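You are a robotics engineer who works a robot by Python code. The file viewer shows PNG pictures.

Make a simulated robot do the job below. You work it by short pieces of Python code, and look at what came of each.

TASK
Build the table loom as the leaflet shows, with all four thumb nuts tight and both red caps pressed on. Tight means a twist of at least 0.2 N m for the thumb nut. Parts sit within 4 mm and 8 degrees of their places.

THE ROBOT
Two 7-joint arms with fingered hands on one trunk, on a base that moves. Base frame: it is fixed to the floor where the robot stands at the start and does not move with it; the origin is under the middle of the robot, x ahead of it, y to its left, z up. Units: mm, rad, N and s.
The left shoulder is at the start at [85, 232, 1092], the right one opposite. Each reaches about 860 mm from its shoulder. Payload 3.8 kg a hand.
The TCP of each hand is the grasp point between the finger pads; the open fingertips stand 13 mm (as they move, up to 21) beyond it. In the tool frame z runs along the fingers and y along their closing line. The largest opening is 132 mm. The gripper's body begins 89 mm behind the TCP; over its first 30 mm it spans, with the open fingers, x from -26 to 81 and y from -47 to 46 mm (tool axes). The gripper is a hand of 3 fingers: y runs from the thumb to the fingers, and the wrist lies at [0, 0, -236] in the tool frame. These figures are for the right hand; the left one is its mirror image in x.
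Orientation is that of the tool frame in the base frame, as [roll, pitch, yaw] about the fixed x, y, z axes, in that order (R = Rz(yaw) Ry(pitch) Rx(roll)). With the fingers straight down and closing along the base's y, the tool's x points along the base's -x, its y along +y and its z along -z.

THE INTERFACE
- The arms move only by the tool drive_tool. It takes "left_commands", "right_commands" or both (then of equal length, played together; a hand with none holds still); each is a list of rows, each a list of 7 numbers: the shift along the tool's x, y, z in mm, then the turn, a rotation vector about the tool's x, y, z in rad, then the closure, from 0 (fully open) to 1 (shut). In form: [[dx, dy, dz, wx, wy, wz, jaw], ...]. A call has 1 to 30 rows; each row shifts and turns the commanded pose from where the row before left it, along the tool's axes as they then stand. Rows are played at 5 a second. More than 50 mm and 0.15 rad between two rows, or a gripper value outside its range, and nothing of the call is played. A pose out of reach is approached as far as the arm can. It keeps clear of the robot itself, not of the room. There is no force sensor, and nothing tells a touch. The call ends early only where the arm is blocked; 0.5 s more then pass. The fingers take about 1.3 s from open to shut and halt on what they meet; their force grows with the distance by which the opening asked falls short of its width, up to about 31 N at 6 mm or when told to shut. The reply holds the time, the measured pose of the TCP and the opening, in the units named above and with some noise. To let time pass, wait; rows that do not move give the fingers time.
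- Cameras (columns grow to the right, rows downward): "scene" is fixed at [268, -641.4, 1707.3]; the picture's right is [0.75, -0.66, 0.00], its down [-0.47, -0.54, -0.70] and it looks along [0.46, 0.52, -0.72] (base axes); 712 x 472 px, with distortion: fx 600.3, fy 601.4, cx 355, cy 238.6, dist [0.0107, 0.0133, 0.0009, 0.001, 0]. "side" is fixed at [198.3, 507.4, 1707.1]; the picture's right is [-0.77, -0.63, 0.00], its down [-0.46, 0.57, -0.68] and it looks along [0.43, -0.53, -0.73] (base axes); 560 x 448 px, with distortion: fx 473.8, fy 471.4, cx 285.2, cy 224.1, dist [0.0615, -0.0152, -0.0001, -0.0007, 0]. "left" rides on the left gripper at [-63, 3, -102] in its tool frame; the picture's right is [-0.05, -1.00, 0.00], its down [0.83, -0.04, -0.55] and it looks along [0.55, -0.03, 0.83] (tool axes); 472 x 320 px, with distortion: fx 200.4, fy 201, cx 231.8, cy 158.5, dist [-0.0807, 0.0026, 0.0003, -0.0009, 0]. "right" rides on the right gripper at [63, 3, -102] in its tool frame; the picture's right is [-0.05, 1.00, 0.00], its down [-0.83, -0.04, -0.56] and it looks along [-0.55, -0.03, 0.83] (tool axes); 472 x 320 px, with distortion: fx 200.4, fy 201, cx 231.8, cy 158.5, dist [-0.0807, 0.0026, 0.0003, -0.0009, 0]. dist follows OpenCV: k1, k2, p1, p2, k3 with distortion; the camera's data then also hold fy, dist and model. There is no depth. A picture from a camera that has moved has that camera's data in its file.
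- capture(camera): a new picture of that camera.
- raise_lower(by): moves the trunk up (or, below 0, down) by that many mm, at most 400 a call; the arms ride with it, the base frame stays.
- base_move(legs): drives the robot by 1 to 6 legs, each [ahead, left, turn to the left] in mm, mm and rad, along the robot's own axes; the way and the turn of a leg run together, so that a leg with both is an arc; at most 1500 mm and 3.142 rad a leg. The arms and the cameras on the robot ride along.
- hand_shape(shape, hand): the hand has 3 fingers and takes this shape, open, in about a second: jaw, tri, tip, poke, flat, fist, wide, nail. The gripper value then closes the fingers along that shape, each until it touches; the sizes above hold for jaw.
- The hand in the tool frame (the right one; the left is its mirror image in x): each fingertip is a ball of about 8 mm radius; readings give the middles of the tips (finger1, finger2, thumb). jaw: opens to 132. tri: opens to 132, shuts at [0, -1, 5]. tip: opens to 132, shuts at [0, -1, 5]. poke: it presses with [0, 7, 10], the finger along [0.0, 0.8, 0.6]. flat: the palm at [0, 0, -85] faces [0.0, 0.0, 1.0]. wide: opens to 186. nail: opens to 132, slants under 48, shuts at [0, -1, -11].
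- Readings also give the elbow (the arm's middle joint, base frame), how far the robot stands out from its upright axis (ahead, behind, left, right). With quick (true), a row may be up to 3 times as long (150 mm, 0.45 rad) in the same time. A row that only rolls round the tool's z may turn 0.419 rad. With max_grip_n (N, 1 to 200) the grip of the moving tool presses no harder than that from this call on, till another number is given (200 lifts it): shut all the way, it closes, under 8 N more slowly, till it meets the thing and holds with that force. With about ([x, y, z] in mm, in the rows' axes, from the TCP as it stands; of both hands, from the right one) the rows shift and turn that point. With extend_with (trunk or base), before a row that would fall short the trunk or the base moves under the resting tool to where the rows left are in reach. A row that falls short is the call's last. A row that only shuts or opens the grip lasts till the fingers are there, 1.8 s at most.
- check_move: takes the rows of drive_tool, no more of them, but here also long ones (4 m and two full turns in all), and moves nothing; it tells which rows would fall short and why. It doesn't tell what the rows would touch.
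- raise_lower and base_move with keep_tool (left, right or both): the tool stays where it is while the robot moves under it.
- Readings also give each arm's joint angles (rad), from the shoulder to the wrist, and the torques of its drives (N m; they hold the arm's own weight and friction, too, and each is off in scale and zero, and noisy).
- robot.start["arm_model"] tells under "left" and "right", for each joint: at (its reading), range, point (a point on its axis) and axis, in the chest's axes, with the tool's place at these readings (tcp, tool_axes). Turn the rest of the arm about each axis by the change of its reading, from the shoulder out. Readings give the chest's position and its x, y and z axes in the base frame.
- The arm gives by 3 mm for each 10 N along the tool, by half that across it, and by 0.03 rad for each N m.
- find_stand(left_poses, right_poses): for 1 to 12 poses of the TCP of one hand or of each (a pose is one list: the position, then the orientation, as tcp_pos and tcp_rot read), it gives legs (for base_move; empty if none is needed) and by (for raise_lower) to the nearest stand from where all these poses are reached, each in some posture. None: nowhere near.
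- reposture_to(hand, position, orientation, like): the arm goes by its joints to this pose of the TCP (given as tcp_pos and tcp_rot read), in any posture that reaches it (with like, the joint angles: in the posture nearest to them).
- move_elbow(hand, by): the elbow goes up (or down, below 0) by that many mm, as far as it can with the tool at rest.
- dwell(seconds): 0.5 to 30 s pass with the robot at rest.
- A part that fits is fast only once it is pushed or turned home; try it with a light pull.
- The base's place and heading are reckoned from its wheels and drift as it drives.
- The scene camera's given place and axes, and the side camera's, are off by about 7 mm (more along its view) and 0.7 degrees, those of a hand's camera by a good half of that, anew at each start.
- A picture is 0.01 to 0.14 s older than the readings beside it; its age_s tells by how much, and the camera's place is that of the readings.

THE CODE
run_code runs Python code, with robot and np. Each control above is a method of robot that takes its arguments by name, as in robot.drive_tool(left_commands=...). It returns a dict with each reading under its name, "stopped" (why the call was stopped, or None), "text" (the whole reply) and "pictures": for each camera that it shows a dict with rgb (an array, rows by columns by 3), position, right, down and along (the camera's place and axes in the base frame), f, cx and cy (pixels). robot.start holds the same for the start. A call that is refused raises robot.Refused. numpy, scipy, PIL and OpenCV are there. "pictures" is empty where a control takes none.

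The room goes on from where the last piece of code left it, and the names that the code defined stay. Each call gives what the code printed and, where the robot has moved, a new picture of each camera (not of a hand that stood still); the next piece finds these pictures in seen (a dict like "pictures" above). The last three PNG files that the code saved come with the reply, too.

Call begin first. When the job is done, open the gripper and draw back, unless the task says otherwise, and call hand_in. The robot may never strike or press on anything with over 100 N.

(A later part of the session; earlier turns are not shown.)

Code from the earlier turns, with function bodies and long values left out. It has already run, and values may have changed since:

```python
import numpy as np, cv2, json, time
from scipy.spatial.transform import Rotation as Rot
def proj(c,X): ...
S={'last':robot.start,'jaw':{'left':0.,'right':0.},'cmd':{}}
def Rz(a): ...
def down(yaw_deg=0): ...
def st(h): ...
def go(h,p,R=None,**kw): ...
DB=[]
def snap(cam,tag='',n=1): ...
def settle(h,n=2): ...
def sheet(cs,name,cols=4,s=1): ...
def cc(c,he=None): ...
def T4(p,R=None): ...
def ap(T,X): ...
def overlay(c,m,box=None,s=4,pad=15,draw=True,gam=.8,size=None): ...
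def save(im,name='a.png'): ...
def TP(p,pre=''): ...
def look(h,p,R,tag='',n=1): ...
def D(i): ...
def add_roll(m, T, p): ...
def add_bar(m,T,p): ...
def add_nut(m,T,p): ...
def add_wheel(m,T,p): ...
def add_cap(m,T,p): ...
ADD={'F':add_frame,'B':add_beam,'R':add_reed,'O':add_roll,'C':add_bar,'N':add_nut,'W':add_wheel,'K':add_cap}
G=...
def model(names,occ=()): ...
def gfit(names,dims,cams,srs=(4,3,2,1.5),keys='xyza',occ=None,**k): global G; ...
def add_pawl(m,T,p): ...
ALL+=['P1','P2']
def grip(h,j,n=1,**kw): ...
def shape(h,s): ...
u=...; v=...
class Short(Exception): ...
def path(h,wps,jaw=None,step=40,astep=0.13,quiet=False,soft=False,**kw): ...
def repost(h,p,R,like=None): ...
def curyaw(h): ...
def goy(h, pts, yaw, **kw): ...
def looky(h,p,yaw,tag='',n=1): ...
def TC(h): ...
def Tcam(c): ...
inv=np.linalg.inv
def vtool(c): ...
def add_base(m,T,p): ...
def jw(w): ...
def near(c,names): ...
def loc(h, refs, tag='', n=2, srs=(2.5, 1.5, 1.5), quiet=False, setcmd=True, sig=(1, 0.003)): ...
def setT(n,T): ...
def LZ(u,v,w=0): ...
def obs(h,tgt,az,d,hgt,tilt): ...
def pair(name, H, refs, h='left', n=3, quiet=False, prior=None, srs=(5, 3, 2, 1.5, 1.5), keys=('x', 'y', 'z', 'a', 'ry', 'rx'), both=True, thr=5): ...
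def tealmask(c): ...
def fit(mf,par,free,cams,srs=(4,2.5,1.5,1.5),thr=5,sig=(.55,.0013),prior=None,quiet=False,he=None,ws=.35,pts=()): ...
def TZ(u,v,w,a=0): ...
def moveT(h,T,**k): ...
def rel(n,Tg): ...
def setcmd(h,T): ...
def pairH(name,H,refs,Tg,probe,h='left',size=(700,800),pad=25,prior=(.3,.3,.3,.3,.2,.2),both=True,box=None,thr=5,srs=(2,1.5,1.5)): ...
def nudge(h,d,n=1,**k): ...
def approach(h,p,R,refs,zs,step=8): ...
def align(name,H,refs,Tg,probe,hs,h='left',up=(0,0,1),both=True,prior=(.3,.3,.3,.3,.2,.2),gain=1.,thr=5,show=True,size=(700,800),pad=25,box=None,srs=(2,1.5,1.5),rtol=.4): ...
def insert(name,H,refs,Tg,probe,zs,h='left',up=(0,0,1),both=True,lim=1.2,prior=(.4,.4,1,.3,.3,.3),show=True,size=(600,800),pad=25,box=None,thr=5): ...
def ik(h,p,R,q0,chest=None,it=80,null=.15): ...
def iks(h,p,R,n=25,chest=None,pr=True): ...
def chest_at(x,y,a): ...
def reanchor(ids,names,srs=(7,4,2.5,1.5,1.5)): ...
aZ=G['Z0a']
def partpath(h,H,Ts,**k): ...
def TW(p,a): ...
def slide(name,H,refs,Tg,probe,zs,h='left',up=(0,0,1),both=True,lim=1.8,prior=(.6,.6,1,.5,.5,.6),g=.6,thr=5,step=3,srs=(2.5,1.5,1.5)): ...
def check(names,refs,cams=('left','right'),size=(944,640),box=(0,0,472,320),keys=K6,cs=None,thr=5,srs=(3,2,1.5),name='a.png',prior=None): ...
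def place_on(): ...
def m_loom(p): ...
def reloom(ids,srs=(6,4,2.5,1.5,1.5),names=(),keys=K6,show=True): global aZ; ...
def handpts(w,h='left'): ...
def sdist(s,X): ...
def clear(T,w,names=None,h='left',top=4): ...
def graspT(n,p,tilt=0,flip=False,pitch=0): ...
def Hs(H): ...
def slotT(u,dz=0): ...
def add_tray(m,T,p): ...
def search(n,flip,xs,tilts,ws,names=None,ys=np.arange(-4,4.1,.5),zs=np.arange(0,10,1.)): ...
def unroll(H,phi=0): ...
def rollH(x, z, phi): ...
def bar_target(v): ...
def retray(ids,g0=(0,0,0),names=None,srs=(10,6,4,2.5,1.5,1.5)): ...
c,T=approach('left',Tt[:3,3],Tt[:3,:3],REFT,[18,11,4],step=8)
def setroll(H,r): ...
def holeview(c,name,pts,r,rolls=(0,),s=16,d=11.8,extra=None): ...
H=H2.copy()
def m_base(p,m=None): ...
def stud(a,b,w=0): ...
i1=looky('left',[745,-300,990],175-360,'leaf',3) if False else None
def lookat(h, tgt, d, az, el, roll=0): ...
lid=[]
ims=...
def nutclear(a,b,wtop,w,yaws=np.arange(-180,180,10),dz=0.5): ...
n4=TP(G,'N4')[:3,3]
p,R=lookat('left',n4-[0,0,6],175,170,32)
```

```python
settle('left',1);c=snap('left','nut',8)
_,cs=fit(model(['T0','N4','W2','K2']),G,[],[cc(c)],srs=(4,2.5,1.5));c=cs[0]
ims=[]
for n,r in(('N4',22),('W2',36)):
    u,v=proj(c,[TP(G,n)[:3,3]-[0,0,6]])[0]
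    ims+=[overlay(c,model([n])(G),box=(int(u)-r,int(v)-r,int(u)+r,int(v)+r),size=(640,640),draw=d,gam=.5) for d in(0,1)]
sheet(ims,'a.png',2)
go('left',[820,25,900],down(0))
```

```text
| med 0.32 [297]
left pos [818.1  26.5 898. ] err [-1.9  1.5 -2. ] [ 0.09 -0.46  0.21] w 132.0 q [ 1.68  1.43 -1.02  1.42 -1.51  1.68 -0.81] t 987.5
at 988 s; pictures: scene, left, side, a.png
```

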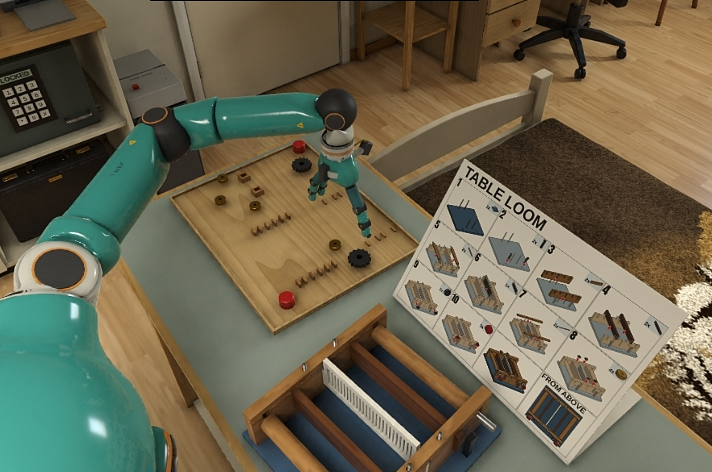

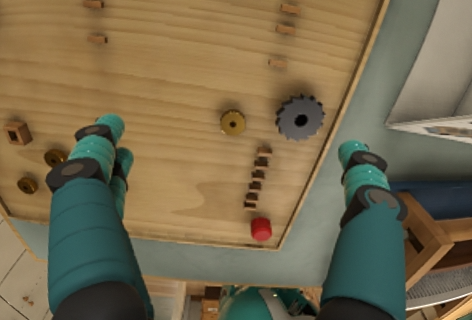

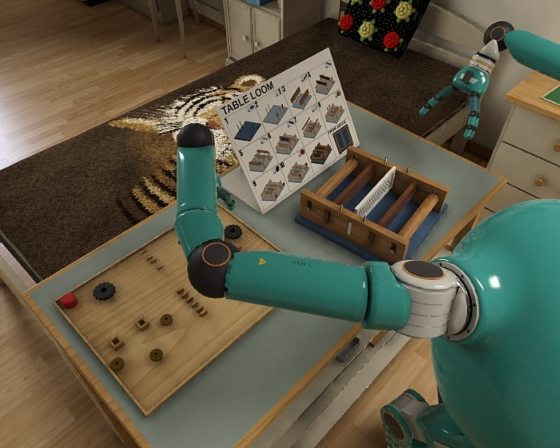

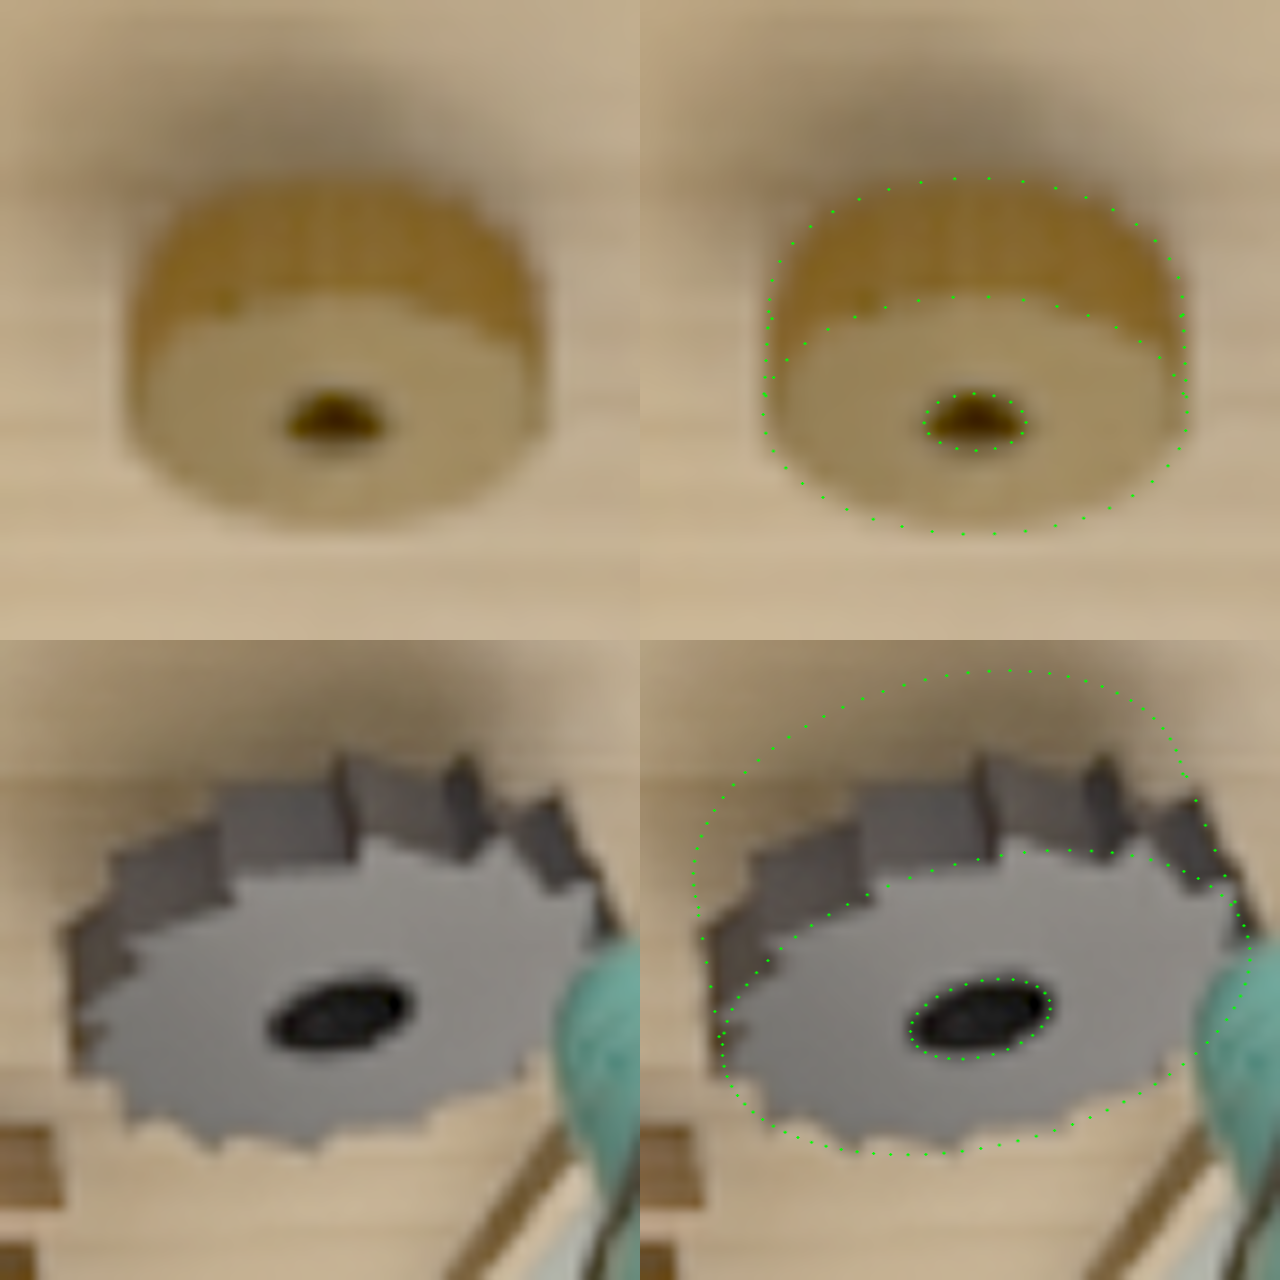

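```python
G['wh']=9.7
def picknut(n,yaw,refs,w=30,tilt=None):
    global H
    Tt=TW(TP(G,n)[:3,3],yaw)@T4([0,-1.3,1.4],down(0))
    print(clear(Tt,w))
    goy('left',[Tt[:3,3]+[0,0,45]],yaw,jaw=jw(w))
    settle('left',1);loc('left',refs+[n],srs=(4,2.5,1.5,1.5),quiet=True)
    c,T=approach('left',Tt[:3,3],Tt[:3,:3],refs+[n],[25,13,4],step=8)
    go('left',Tt[:3,3],Tt[:3,:3],step=3);settle('left',1)
    c0,T=loc('left',refs+[n],setcmd=False);setT(n,TW(TP(G,n)[:3,3],yaw));H=inv(T)@TP(G,n);print(Hs(H))
    grip('left',1,1,max_grip_n=5);grip('left',1,1,max_grip_n=12);st('left');print(S['last']['left_fingertips'])
    ALL.remove(n)
    nudge('left',[0,0,24],4);settle('left',1)
    cs,T,H2=pair(n,H,refs,both=False,prior=(1.5,1.5,.6,.01,2,2));print(Hs(H2))
    save(overlay(cs[0],model([n]+refs)(G),box=(160,90,310,220),size=(900,780),gam=.6),'a.png')
    return H2
H=picknut('N4',20,['T0','W2','K2'],w=27)
```

```text
[(1.2, 'floor', ''), (2.4, 'N4', 'thumb'), (3.1, 'N4', 'finger'), (4.3, 'W2', 'thumb')]
left pos [799.6  26.7 865.7] err [-1.26  1.39 -0.76] [ 0.32 -0.43  0.32] w 83.0 q [ 1.65  1.49 -1.09  1.54 -1.48  1.58 -0.39] t 988.6
25 off [ 0.58 -0.41  0.26] [-0.25 -0.37 -0.23]
13 off [-0.5   0.06 -0.07] [0.08 0.36 0.31]
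4 off [0.17 0.62 0.43] [-0.22 -0.07 -0.11]
left pos [802.   25.6 822.2] err [1.14 0.29 0.74] [-0.18  0.06 -0.31] w 26.8 q [ 1.54  1.44 -1.1   1.51 -1.52  1.47 -0.42] t 993.6
 | med 0.27 [209]
vis [801.05  25.9  820.63] -cmd [ 0.18  0.59 -0.83] [-0.23  0.   -0.2 ] -meas [-0.85  0.4  -1.57]
[ 0.38  0.81  0.57  0.21 -0.08  0.2 ]
left pos [802.   25.6 822.2] err [1.14 0.29 0.74] [-0.14 -0.05 -0.31] w 15.6 q [ 1.54  1.44 -1.1   1.51 -1.52  1.47 -0.42] t 995.7
[[-12.2, 14.7, 5.1], [11.7, 16.0, 5.1], [0.3, -16.4, 3.8]]
N4x=799.15(0.32) N4y=27.21(0.25) N4z=844.26(0.54) N4a=20.00(0.01) N4ry=-1.57(1.27) N4rx=-0.52(1.58) | med 0.2 [234]
[ 0.66  2.32  0.61 -0.31 -1.63  0.18]
at 997 s; pictures: scene, left, side, a.png
```

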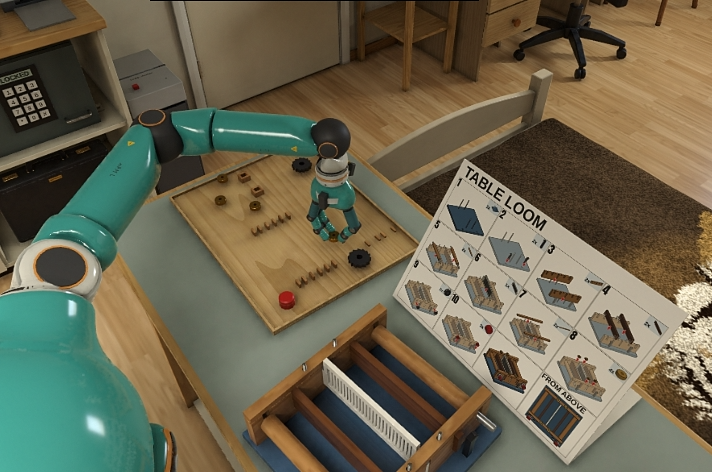

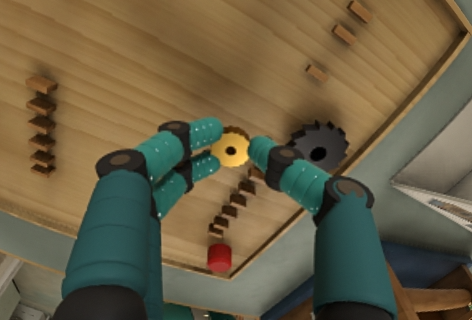

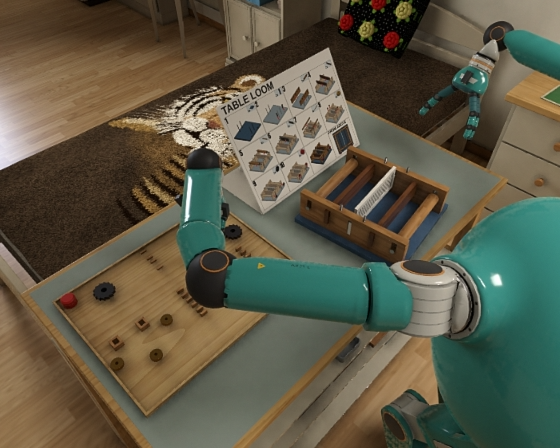

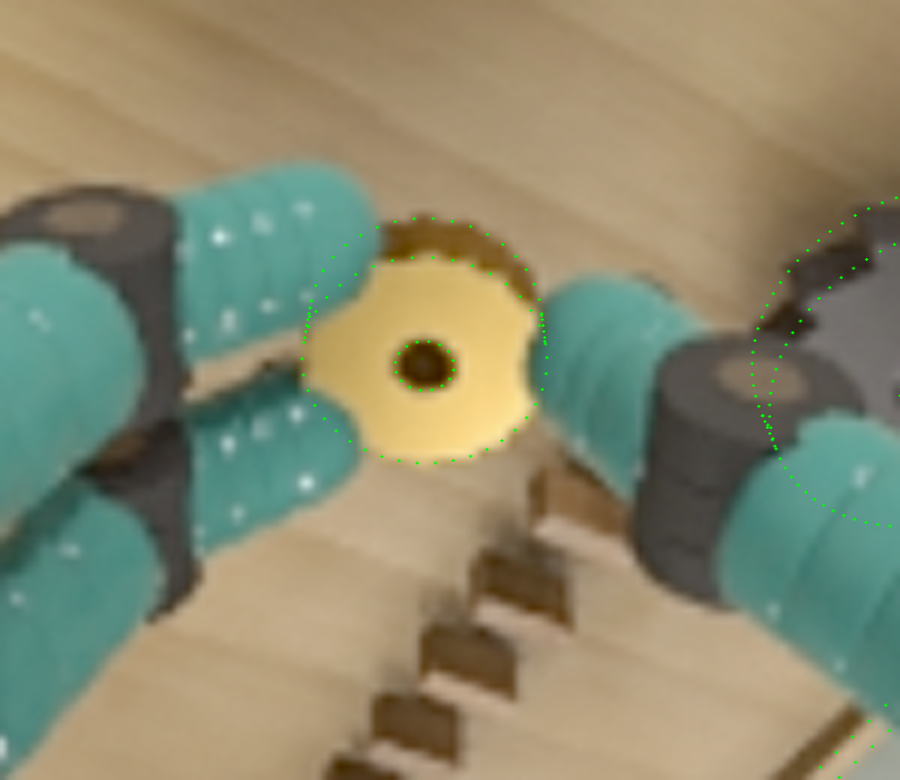

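```python
def add_nut(m,T,p):
    m.cyl(T,(0,0,-p['nh']),(0,0,0),p['nR'],n=2,nc=20);m.circ(T,(0,0,0),(0,0,1),p['nr'],10,w=2)
ADD['N']=add_nut
Hn=T4(H[:3,3],np.diag([-1.,1,-1]))
def nutT(a,b,w,yaw): return TZ(*stud(a,b,w),yaw)
go('right',*obs('right',LZ(32,-110,100),80,140,35,42))
nudge('left',[0,0,60],2)
goy('left',[[740,-60,975],[650,-300,975],nutT(1,-1,150,0)[:3,3]],120)
moveT('left',nutT(1,-1,128,120)@inv(Hn),step=10);settle('left',1)
REFZ=['Z0','F1','F2','B1','B2','R1','C1','C2','O1','O2']
cs,T,H2=pair('N4',Hn,REFZ,prior=(.7,.7,.6,.01,1.5,1.5));print(Hs(H2));print((inv(nutT(1,-1,0,0))@TP(G,'N4'))[:3,3])
sheet([overlay(c,model(['N4']+REFZ)(G),box=b,size=(900,900),gam=.6) for c,b in zip(cs,[(140,50,330,240),(180,100,300,220)])],'a.png',2)
```

```text
right pos [ 591.9 -567.1  955.8] err [ 1.72 -2.63  1.8 ] [-0.16  0.1  -0.03] w 132.0 q [ 1.7   1.32 -1.02  1.33  2.3  -1.51 -2.89] t 998.1
left pos [ 611.6 -425.2  971.4] err [-2.2   0.82  2.4 ] [ 0.16 -0.28 -0.33] w 15.6 q [ 2.24  0.4  -1.23  1.11 -1.43  1.74  2.09] t 1002.4
left pos [ 614.2 -420.3  950.1] err [-1.2   3.91  2.48] [-0.15  0.02 -0.39] w 15.7 q [ 2.2   0.41 -1.24  1.15 -1.45  1.7   2.15] t 1003.2
N4x=611.99(0.20) N4y=-423.00(0.23) N4z=948.60(0.42) N4a=122.02(0.01) N4ry=0.27(1.18) N4rx=0.03(1.27) | med 0.4 [321, 821]
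[ 0.64  1.91  0.86 -0.    0.09  0.  ]
[ -1.68   3.09 129.59]
at 1004 s; pictures: scene, right, left, side, a.png
```

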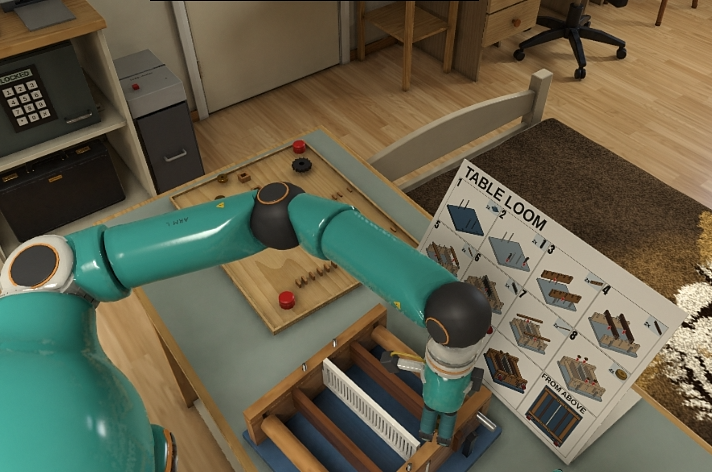

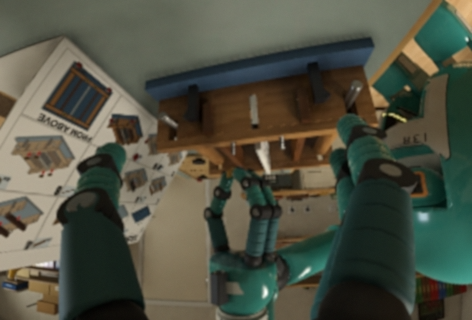

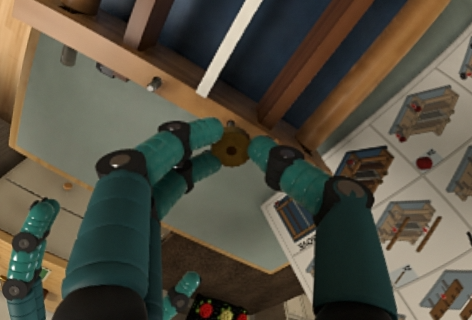

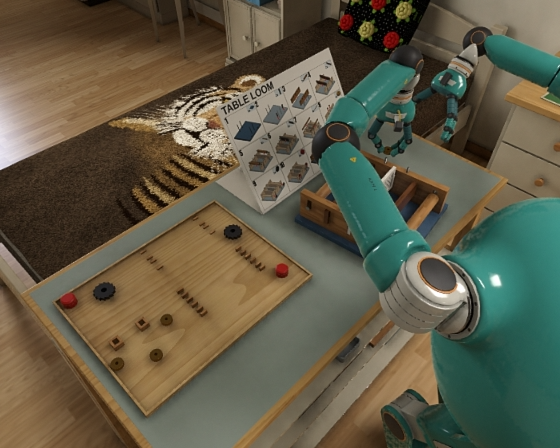

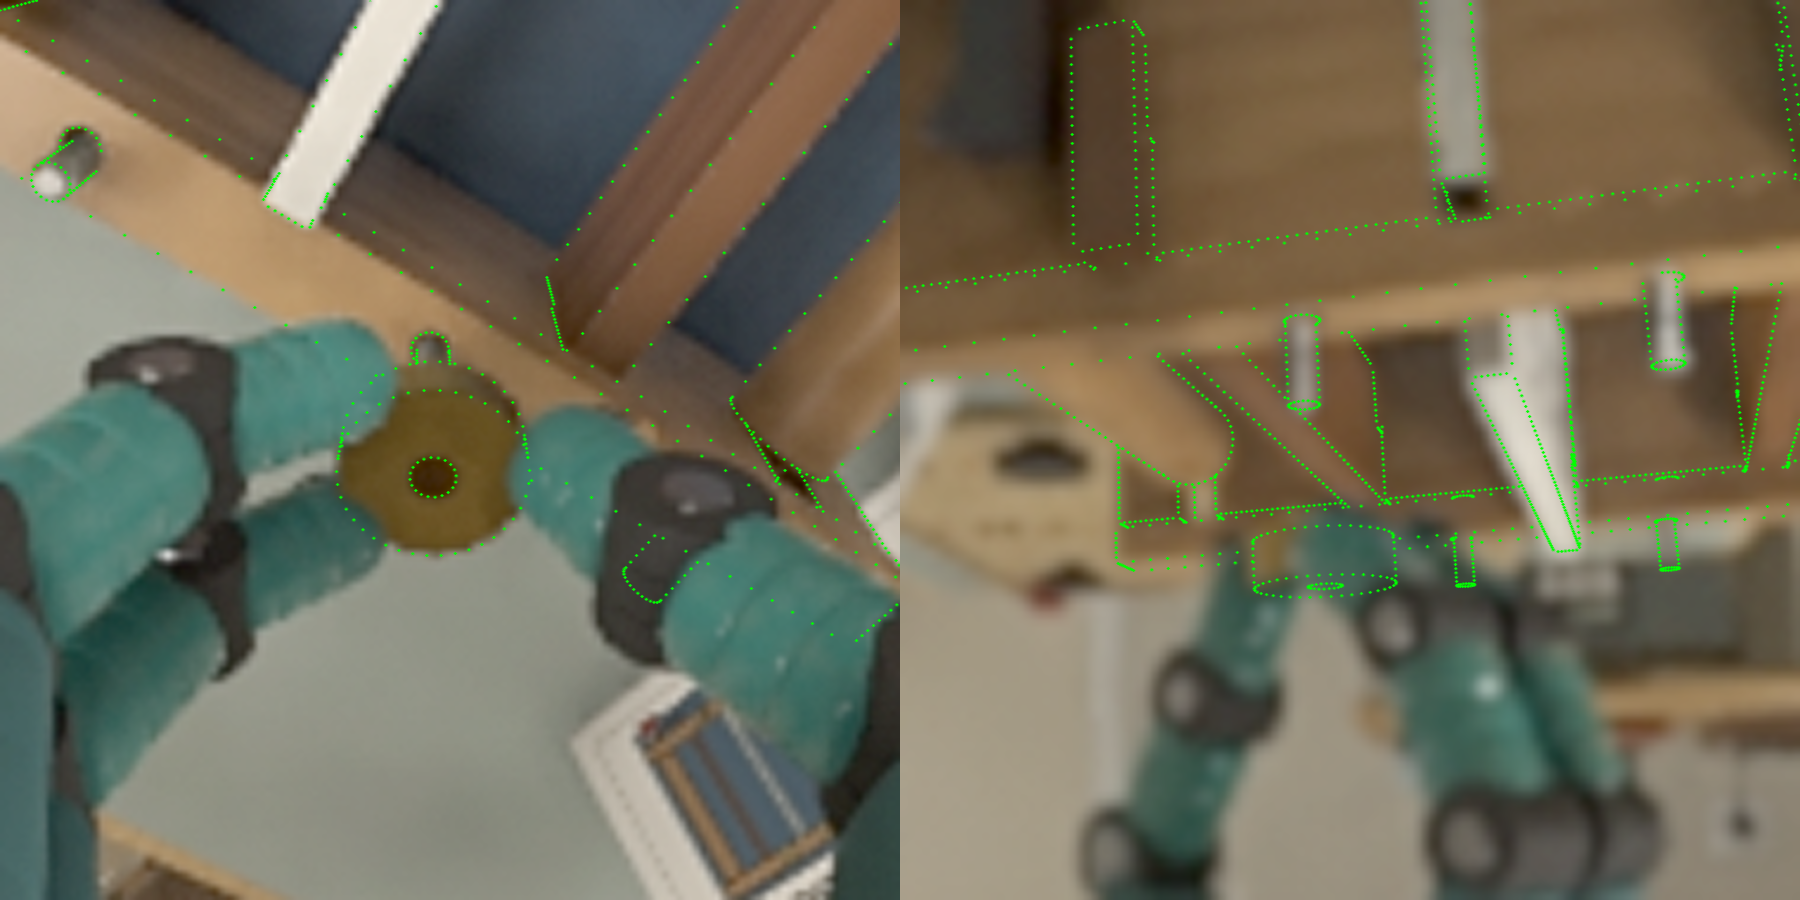

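```python
Hn=T4(H2[:3,3],np.diag([-1.,1,-1]));setcmd('left',T)
Tg=nutT(1,-1,0,82);probe=[[0,0,-12]]
PN=(.4,.4,.4,.01,.3,.3)
moveT('left',T4([0,0,124])@Tg@inv(Hn),step=4)
cs,T,H2=align('N4',Hn,REFZ,Tg,probe,[121,117,113],prior=PN,show=False);print(Hs(H2))
sheet([overlay(c,model(['N4']+REFZ)(G),box=b,size=(900,900),gam=.6,draw=d) for c,b,d in zip(cs,[(140,50,330,240),(205,125,265,185)],(1,0))],'a.png',2)
```

```text
left pos [ 616.  -425.7  942.9] err [ 0.24 -0.14 -0.96] [-0.1   0.16 -0.14] w 15.7 q [ 2.19  0.39 -1.23  1.12 -1.47  1.71  1.47] t 1005.2
121 err [[-1.44, 0.03, -0.74]] rot [ 0.04  0.1  -0.03]
117 err [[-0.16, 0.28, 0.01]] rot [ 0.08  0.12 -0.02]
113 err [[0.68, -0.34, -0.67]] rot [ 0.06  0.01 -0.  ]
[0.68 1.88 0.88 0.01 0.   0.  ]
at 1008 s; pictures: scene, left, side, a.png
```

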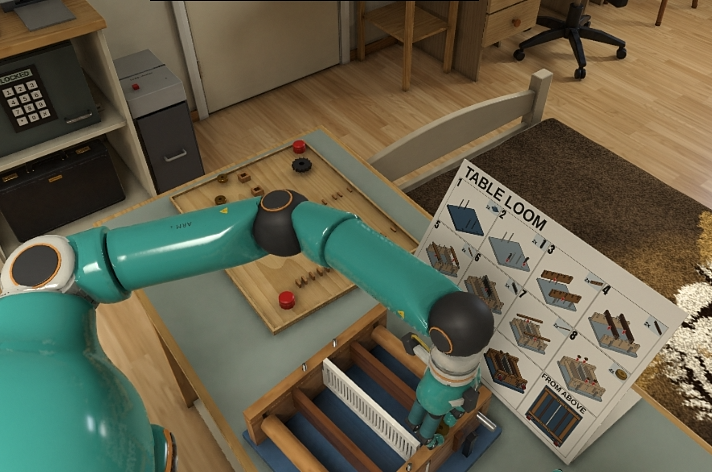

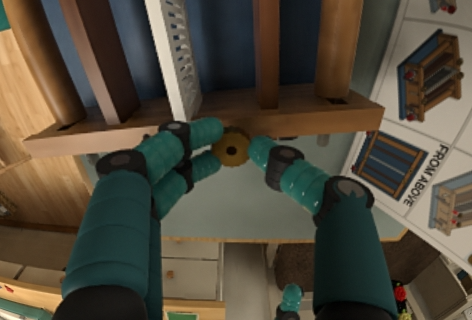

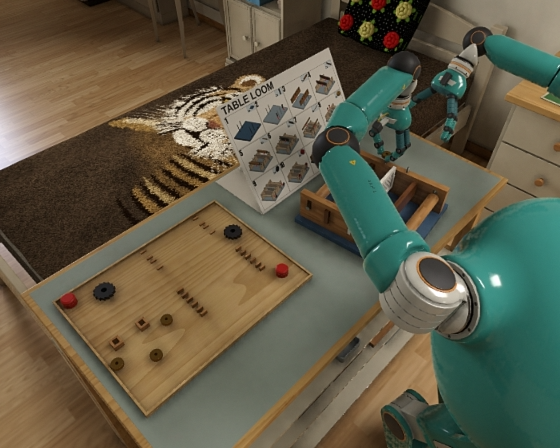

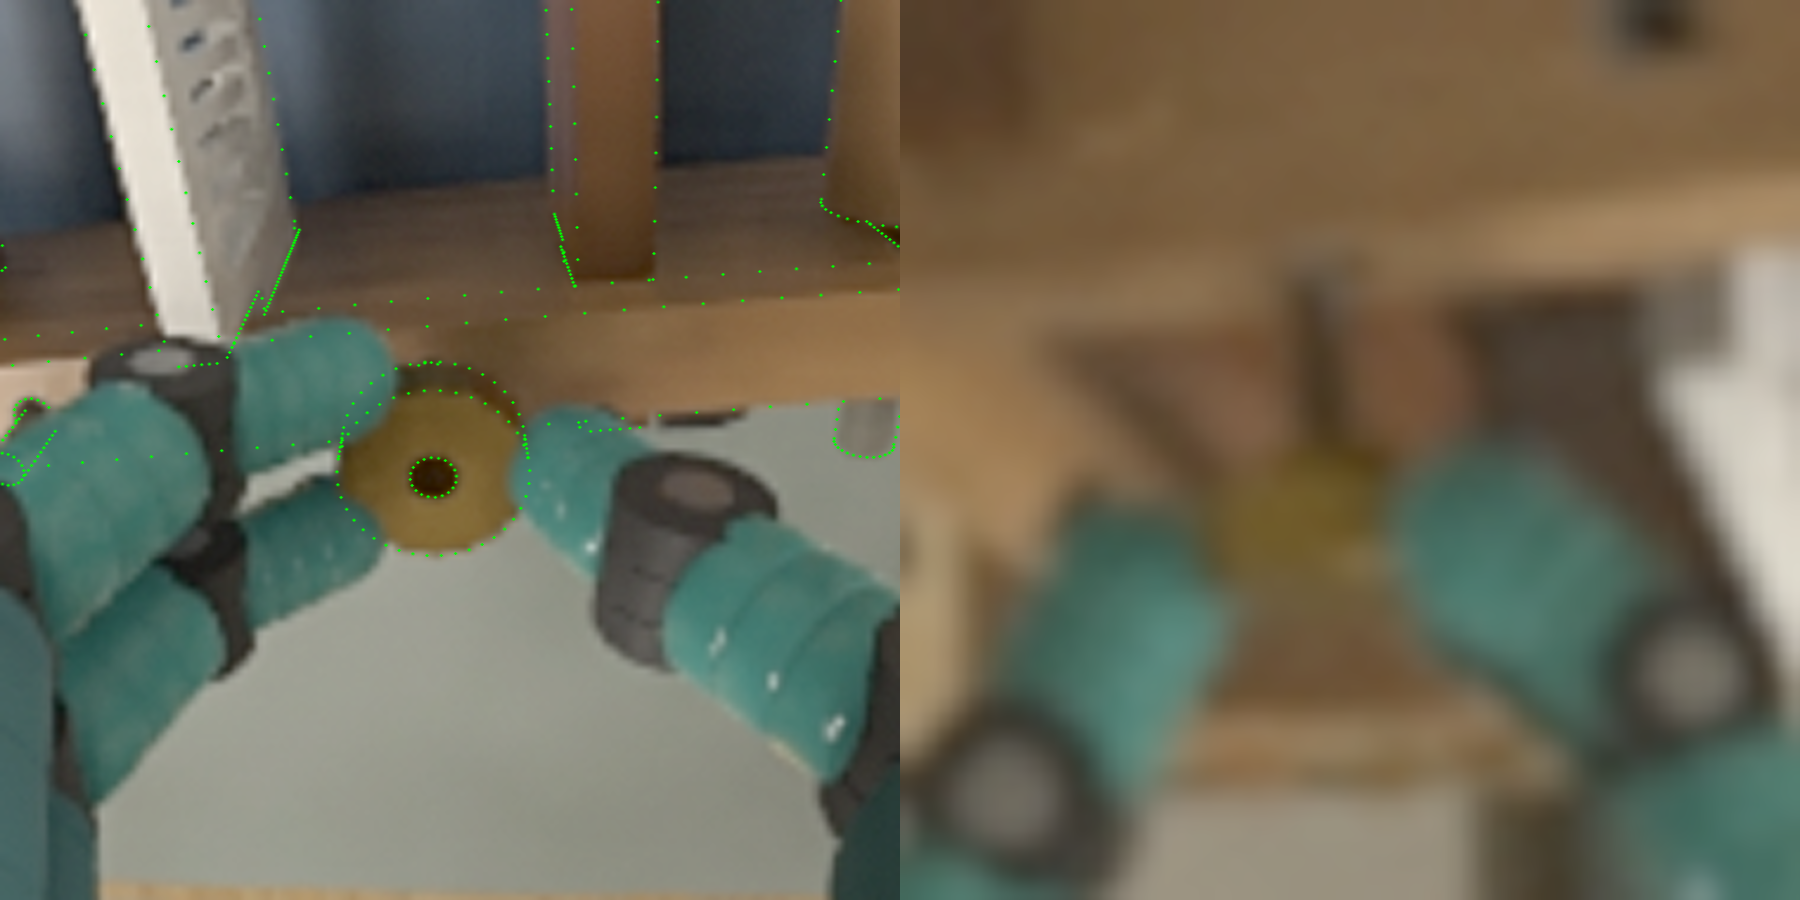

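```python
cs,T,H_=slide('N4',Hn,REFZ,Tg,probe,[111,109,107,105,103,101],lim=1.6,step=2.5,prior=(.4,.4,1,.01,.5,.5),g=.6)
print(Hs(H_),(inv(nutT(1,-1,0,0))@TP(G,'N4'))[:3,3])
sheet([overlay(c,model(['N4']+REFZ)(G),box=b,size=(900,900),gam=.6,draw=d) for c,b,d in zip(cs,[(190,110,280,200),(205,125,265,185)],(0,0))],'a.png',2)
```

```text
111 err [[-0.9, -0.6, 0.1]] rot [ 0.   0.1 -0. ] slip [ 0.2 -0.   0.3] tq [17.75, 5.09, 5.19] cam2 [ 566.9 -678.1  990. ]
109 err [[-0.3, 0.1, -0.3]] rot [0.  0.1 0. ] slip [ 0.2 -0.   0.3] tq [18.34, 4.98, 5.06] cam2 [ 566.8 -678.3  989.9]
107 err [[-0.3, 0.2, -0.2]] rot [0.  0.2 0. ] slip [ 0.4 -0.1  0.4] tq [17.65, 4.41, 4.78] cam2 [ 566.9 -678.6  990.2]
105 err [[0.3, 0.4, 0.9]] rot [-0.   0.3  0. ] slip [-0.  -0.3 -0.6] tq [17.71, 5.03, 5.22] cam2 [ 567.1 -678.6  990. ]
103 err [[-0.0, 0.2, 0.7]] rot [ 0.   0.2 -0. ] slip [ 0.1  0.  -0.2] tq [17.74, 4.59, 4.84] cam2 [ 566.8 -678.5  989.8]
101 err [[-0.2, 0.1, 0.9]] rot [-0.1  0.4 -0. ] slip [ 0.3 -0.1 -0.1] tq [17.28, 5.03, 4.62] cam2 [ 567.1 -678.8  989.9]
[ 0.99  1.83  0.75 -0.04  0.12 -0.  ] [ -0.12  -0.07 101.92]
at 1014 s; pictures: scene, left, side, a.png
```

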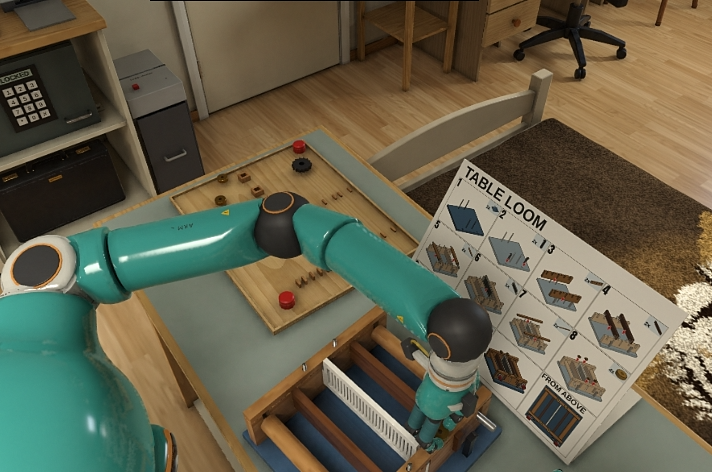

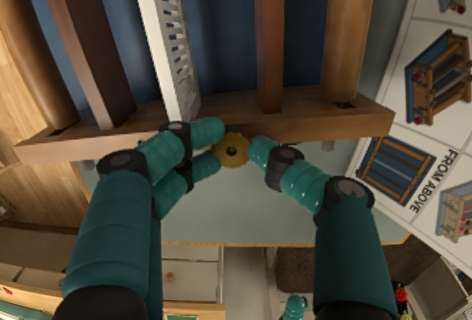

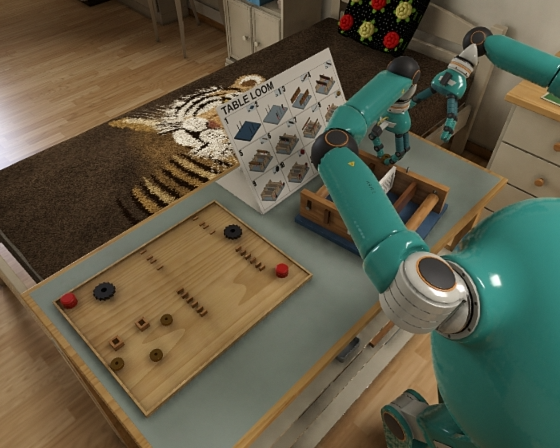

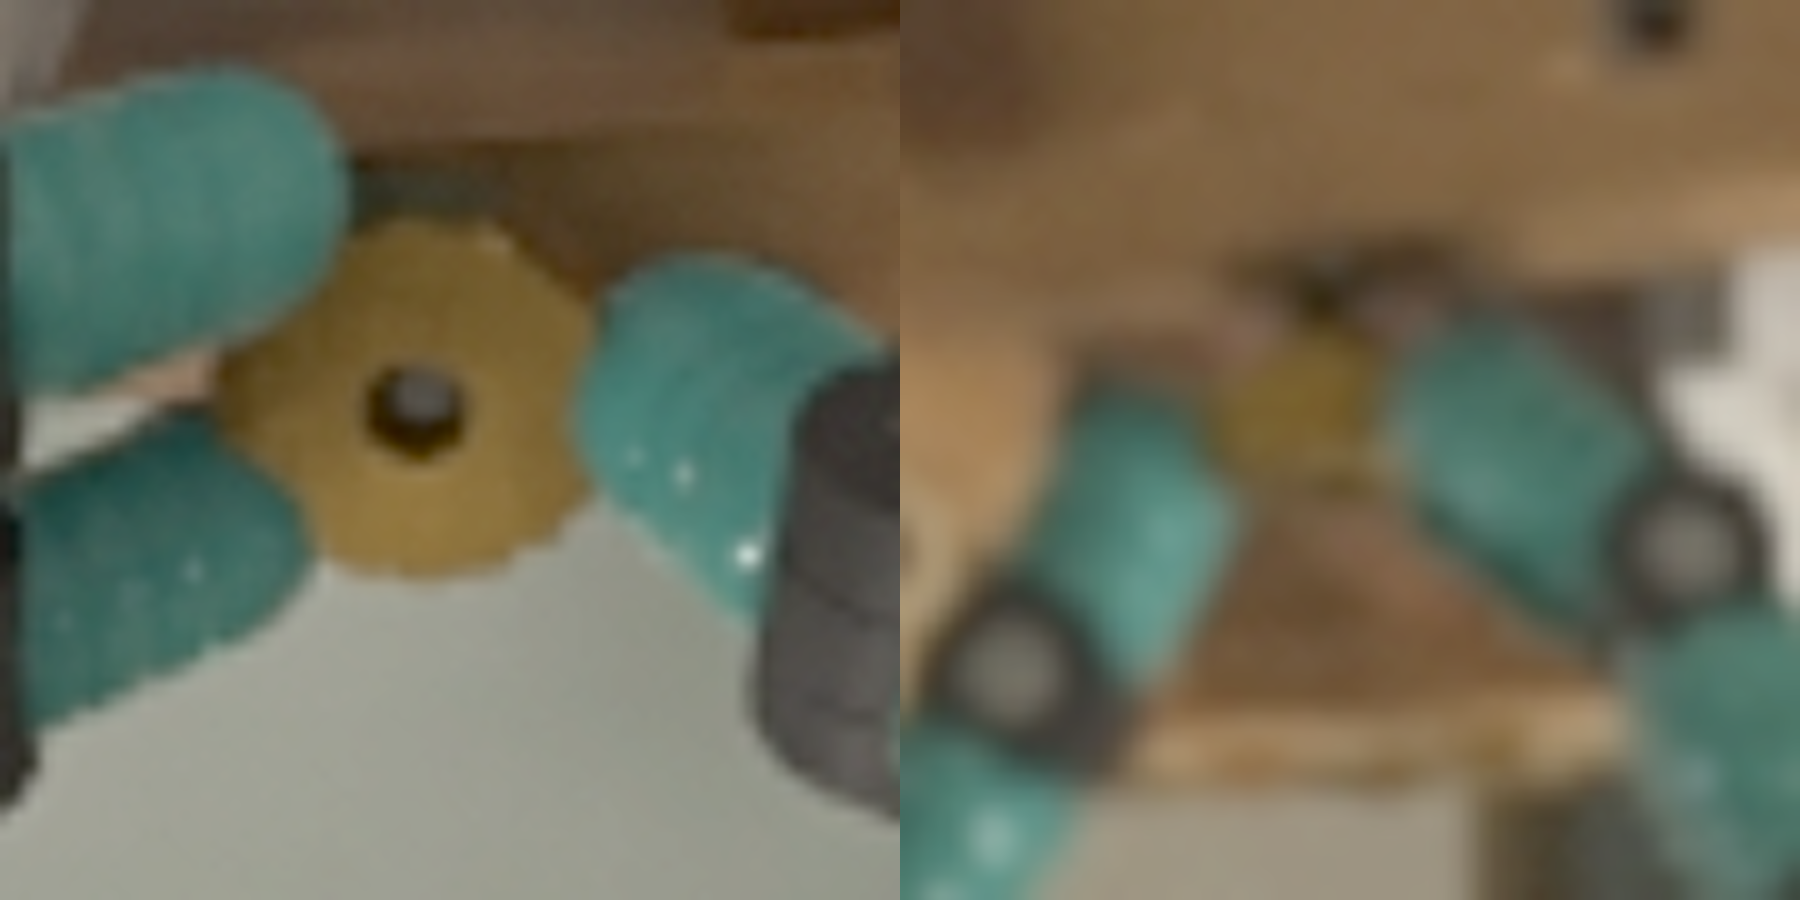

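```python
cs,T,H_=slide('N4',Hn,REFZ,Tg,probe,[99,97.5],lim=2.2,step=2.5,prior=(.4,.4,1,.01,.5,.5),g=.6)
print(Hs(H_),(inv(nutT(1,-1,0,0))@TP(G,'N4'))[:3,3],clear(T,14,names=['R1','C2']))
sheet([overlay(c,model(['N4']+REFZ)(G),box=b,size=(900,900),gam=.6,draw=d) for c,b,d in zip(cs,[(190,110,280,200),(205,125,265,185)],(0,0))],'a.png',2)
```

```text
99 err [[-0.6, -0.2, -0.7]] rot [ 0.1  0.2 -0. ] slip [0.6 0.1 1. ] tq [17.91, 5.15, 4.75] cam2 [ 566.9 -679.   989.9]
97.5 err [[-0.6, -0.2, 0.8]] rot [ 0.1  0.3 -0. ] slip [0.5 0.1 0.5] tq [16.98, 5.52, 4.19] cam2 [ 567.  -679.   989.8]
[ 1.15  2.04  1.36 -0.03  0.06 -0.  ] [ 0.18 -0.59 98.31] [(4.6, 'R1', 'finger'), (4.7, 'C2', 'thumb'), (4.8, 'C2', 'finger'), (39.4, 'R1', 'thumb')]
at 1015 s; pictures: scene, side, a.png
```

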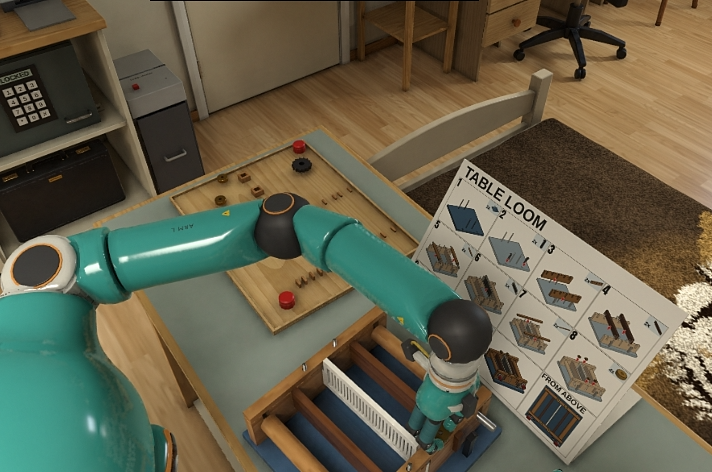

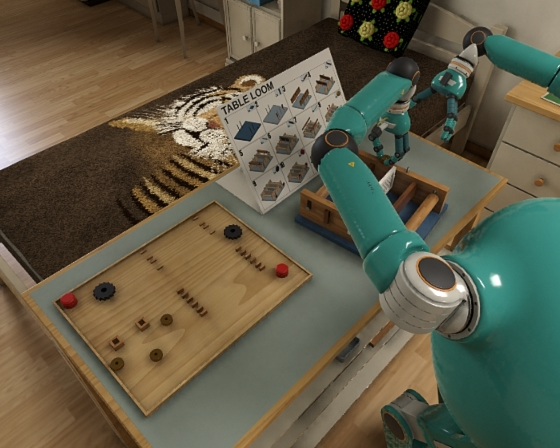

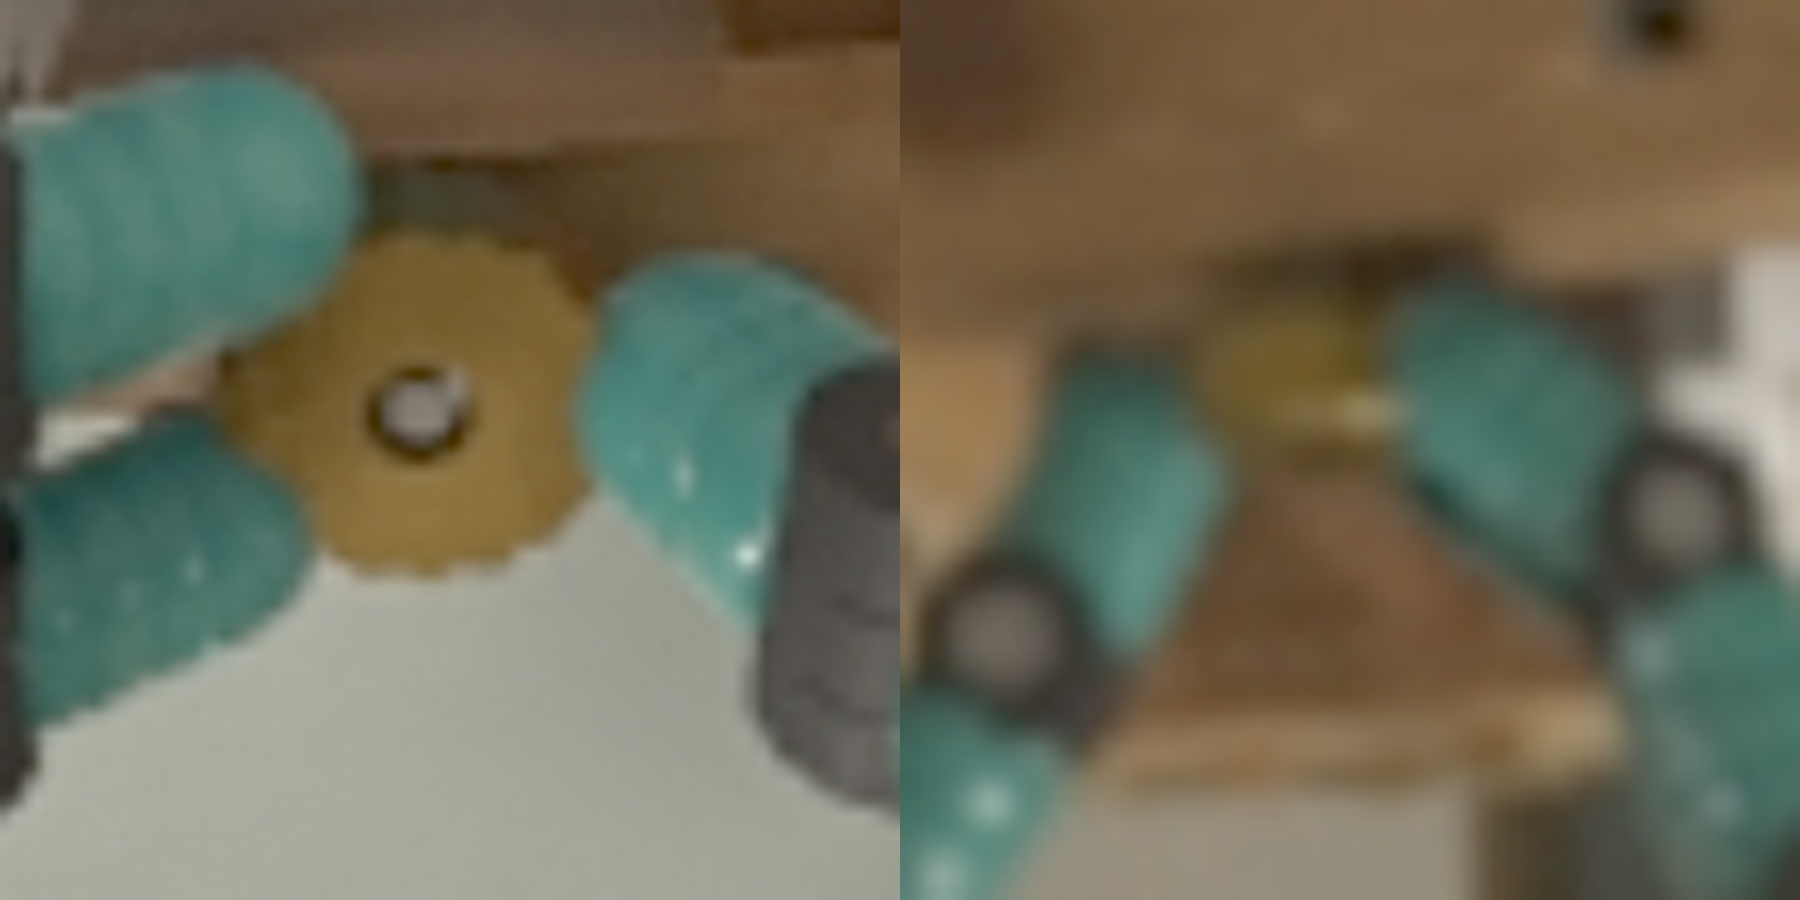

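```python
def cmdT(h='left'): return T4(*S['cmd'][h])
def spin(n,ab,H,dyaw,chunk=45,dz=0,g=.5,both=True,verbose=True):
    # turn clockwise (dyaw<0) about the nut's axis, correcting sideways errors by the camera
    k=int(np.ceil(abs(dyaw)/chunk));out=[]
    for i in range(k):
        Tc=cmdT();c0=ap(Tc,H[:3,3]);d=dyaw/k;m=max(1,int(np.ceil(abs(d)/8.)))
        ax=nutT(*ab,0,0)[:3,3]
        Ts=[T4(c0+[0,0,dz/k*j/m],Rz(np.radians(d*j/m)))@T4(-c0)@Tc for j in range(1,m+1)]
        path('left',[(t[:3,3],t[:3,:3]) for t in Ts],quiet=True,astep=.149);settle('left',1)
        cs,T,H_=pair(n,H,REFZ,prior=(.5,.5,1,.01,.3,.3),quiet=True,n=2,both=both,srs=(2.5,1.5,1.5))
        e=(inv(nutT(*ab,0,0))@TP(G,n))[:3,3];te=ap(T,H[:3,3])-ax
        pc,Rc=S['cmd']['left'];er=np.degrees(Rot.from_matrix(T[:3,:3]@Rc.T).as_rotvec())
        if verbose: print('yaw %.0f'%(curyaw('left')-aZ),'nut',e.round(2),'inhand',H_[:3,3].round(2),'hand',te[:2].round(2),'dz %.1f'%(T[2,3]-pc[2]),'rot',er.round(2),'tq',S['last']['left_joint torques'][0],S['last']['left_joint torques'][6])
        out.append((e,H_,T))
        cc_=ap(cmdT(),H[:3,3]);d_=(ap(T,H[:3,3])-cc_)*[1,1,0]
        Tn=T4(g*d_)@cmdT();setcmd('left',Tn)
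        # aim the next chunk at the stud's axis
        corr=(ax-ap(Tn,H[:3,3]))*[1,1,0]
        if i<k-1 and np.linalg.norm(corr)>.05: nudge('left',corr) if False else None
        S['corr']=corr
    return cs,T,H_
```

```text
at 1015 s; pictures: none, as the robot has not moved
```

```python
def spin(n,ab,H,yaws,w,g=.6,both=True,follow=True,pre=.8):
    ax=nutT(*ab,0,0)
    for y in yaws:
        moveT('left',nutT(*ab,w,y)@inv(H),quiet=True,astep=.149);settle('left',1)
        cs,T,H_=pair(n,H,REFZ,prior=(.5,.5,1,.01,.3,.3),quiet=True,n=2,both=both,srs=(2.5,1.5,1.5))
        e=(inv(ax)@TP(G,n))[:3,3];te=ap(inv(ax)@T,H[:3,3])
        pc,Rc=S['cmd']['left'];er=np.degrees(Rot.from_matrix(T[:3,:3]@Rc.T).as_rotvec())
        print('yaw %.0f w %.1f'%(y,w),'nut',e.round(2),'inhand',H_[:3,3].round(2),'hand',te.round(2),'rot',er.round(2),'tq',S['last']['left_joint torques'][0],S['last']['left_joint torques'][6])
        S['cmd']['left']=(pc+g*(ap(T,H[:3,3])-ap(cmdT(),H[:3,3]))*[1,1,0],Rc)
        if follow: w=min(w,e[2]-pre)
    return cs,T,H_,w
def nutpics(cs,n):
    ims=[]
    for c,r in zip(cs,(45,30)):
        u,v=proj(c,[TP(G,n)[:3,3]])[0];ims.append(overlay(c,model([n])(G),box=(int(u)-r,int(v)-r,int(u)+r,int(v)+r),size=(720,720),gam=.6,draw=False))
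    sheet(ims,'a.png',len(ims))
Hn=T4([.9,1.9,1.1],np.diag([-1.,1,-1]))
cs,T,H_,w=spin('N4',(1,-1),Hn,[40,0,-45,-90],97.3)
nutpics(cs,'N4')
```

```text
yaw 40 w 97.3 nut [-0.09 -0.74 98.09] inhand [1.55 1.43 1.48] hand [ 0.1   0.03 98.47] rot [-0.04 -0.01  0.06] tq 16.68 -0.08
yaw 0 w 97.3 nut [ 0.71 -0.68 98.75] inhand [0.81 1.28 0.63] hand [ 0.61 -0.07 98.28] rot [-0.14 -0.04  0.03] tq 16.69 -0.07
yaw -45 w 97.3 nut [ 0.63 -0.42 98.31] inhand [0.78 1.94 0.94] hand [ 0.52 -0.36 98.15] rot [ 0.06 -0.04  0.35] tq 16.44 -0.03
yaw -90 w 97.3 nut [-0.28  0.15 97.25] inhand [0.98 1.87 1.37] hand [-0.25  0.07 97.52] rot [0.03 0.03 0.25] tq 16.0 -0.05
at 1022 s; pictures: scene, left, side, a.png
```

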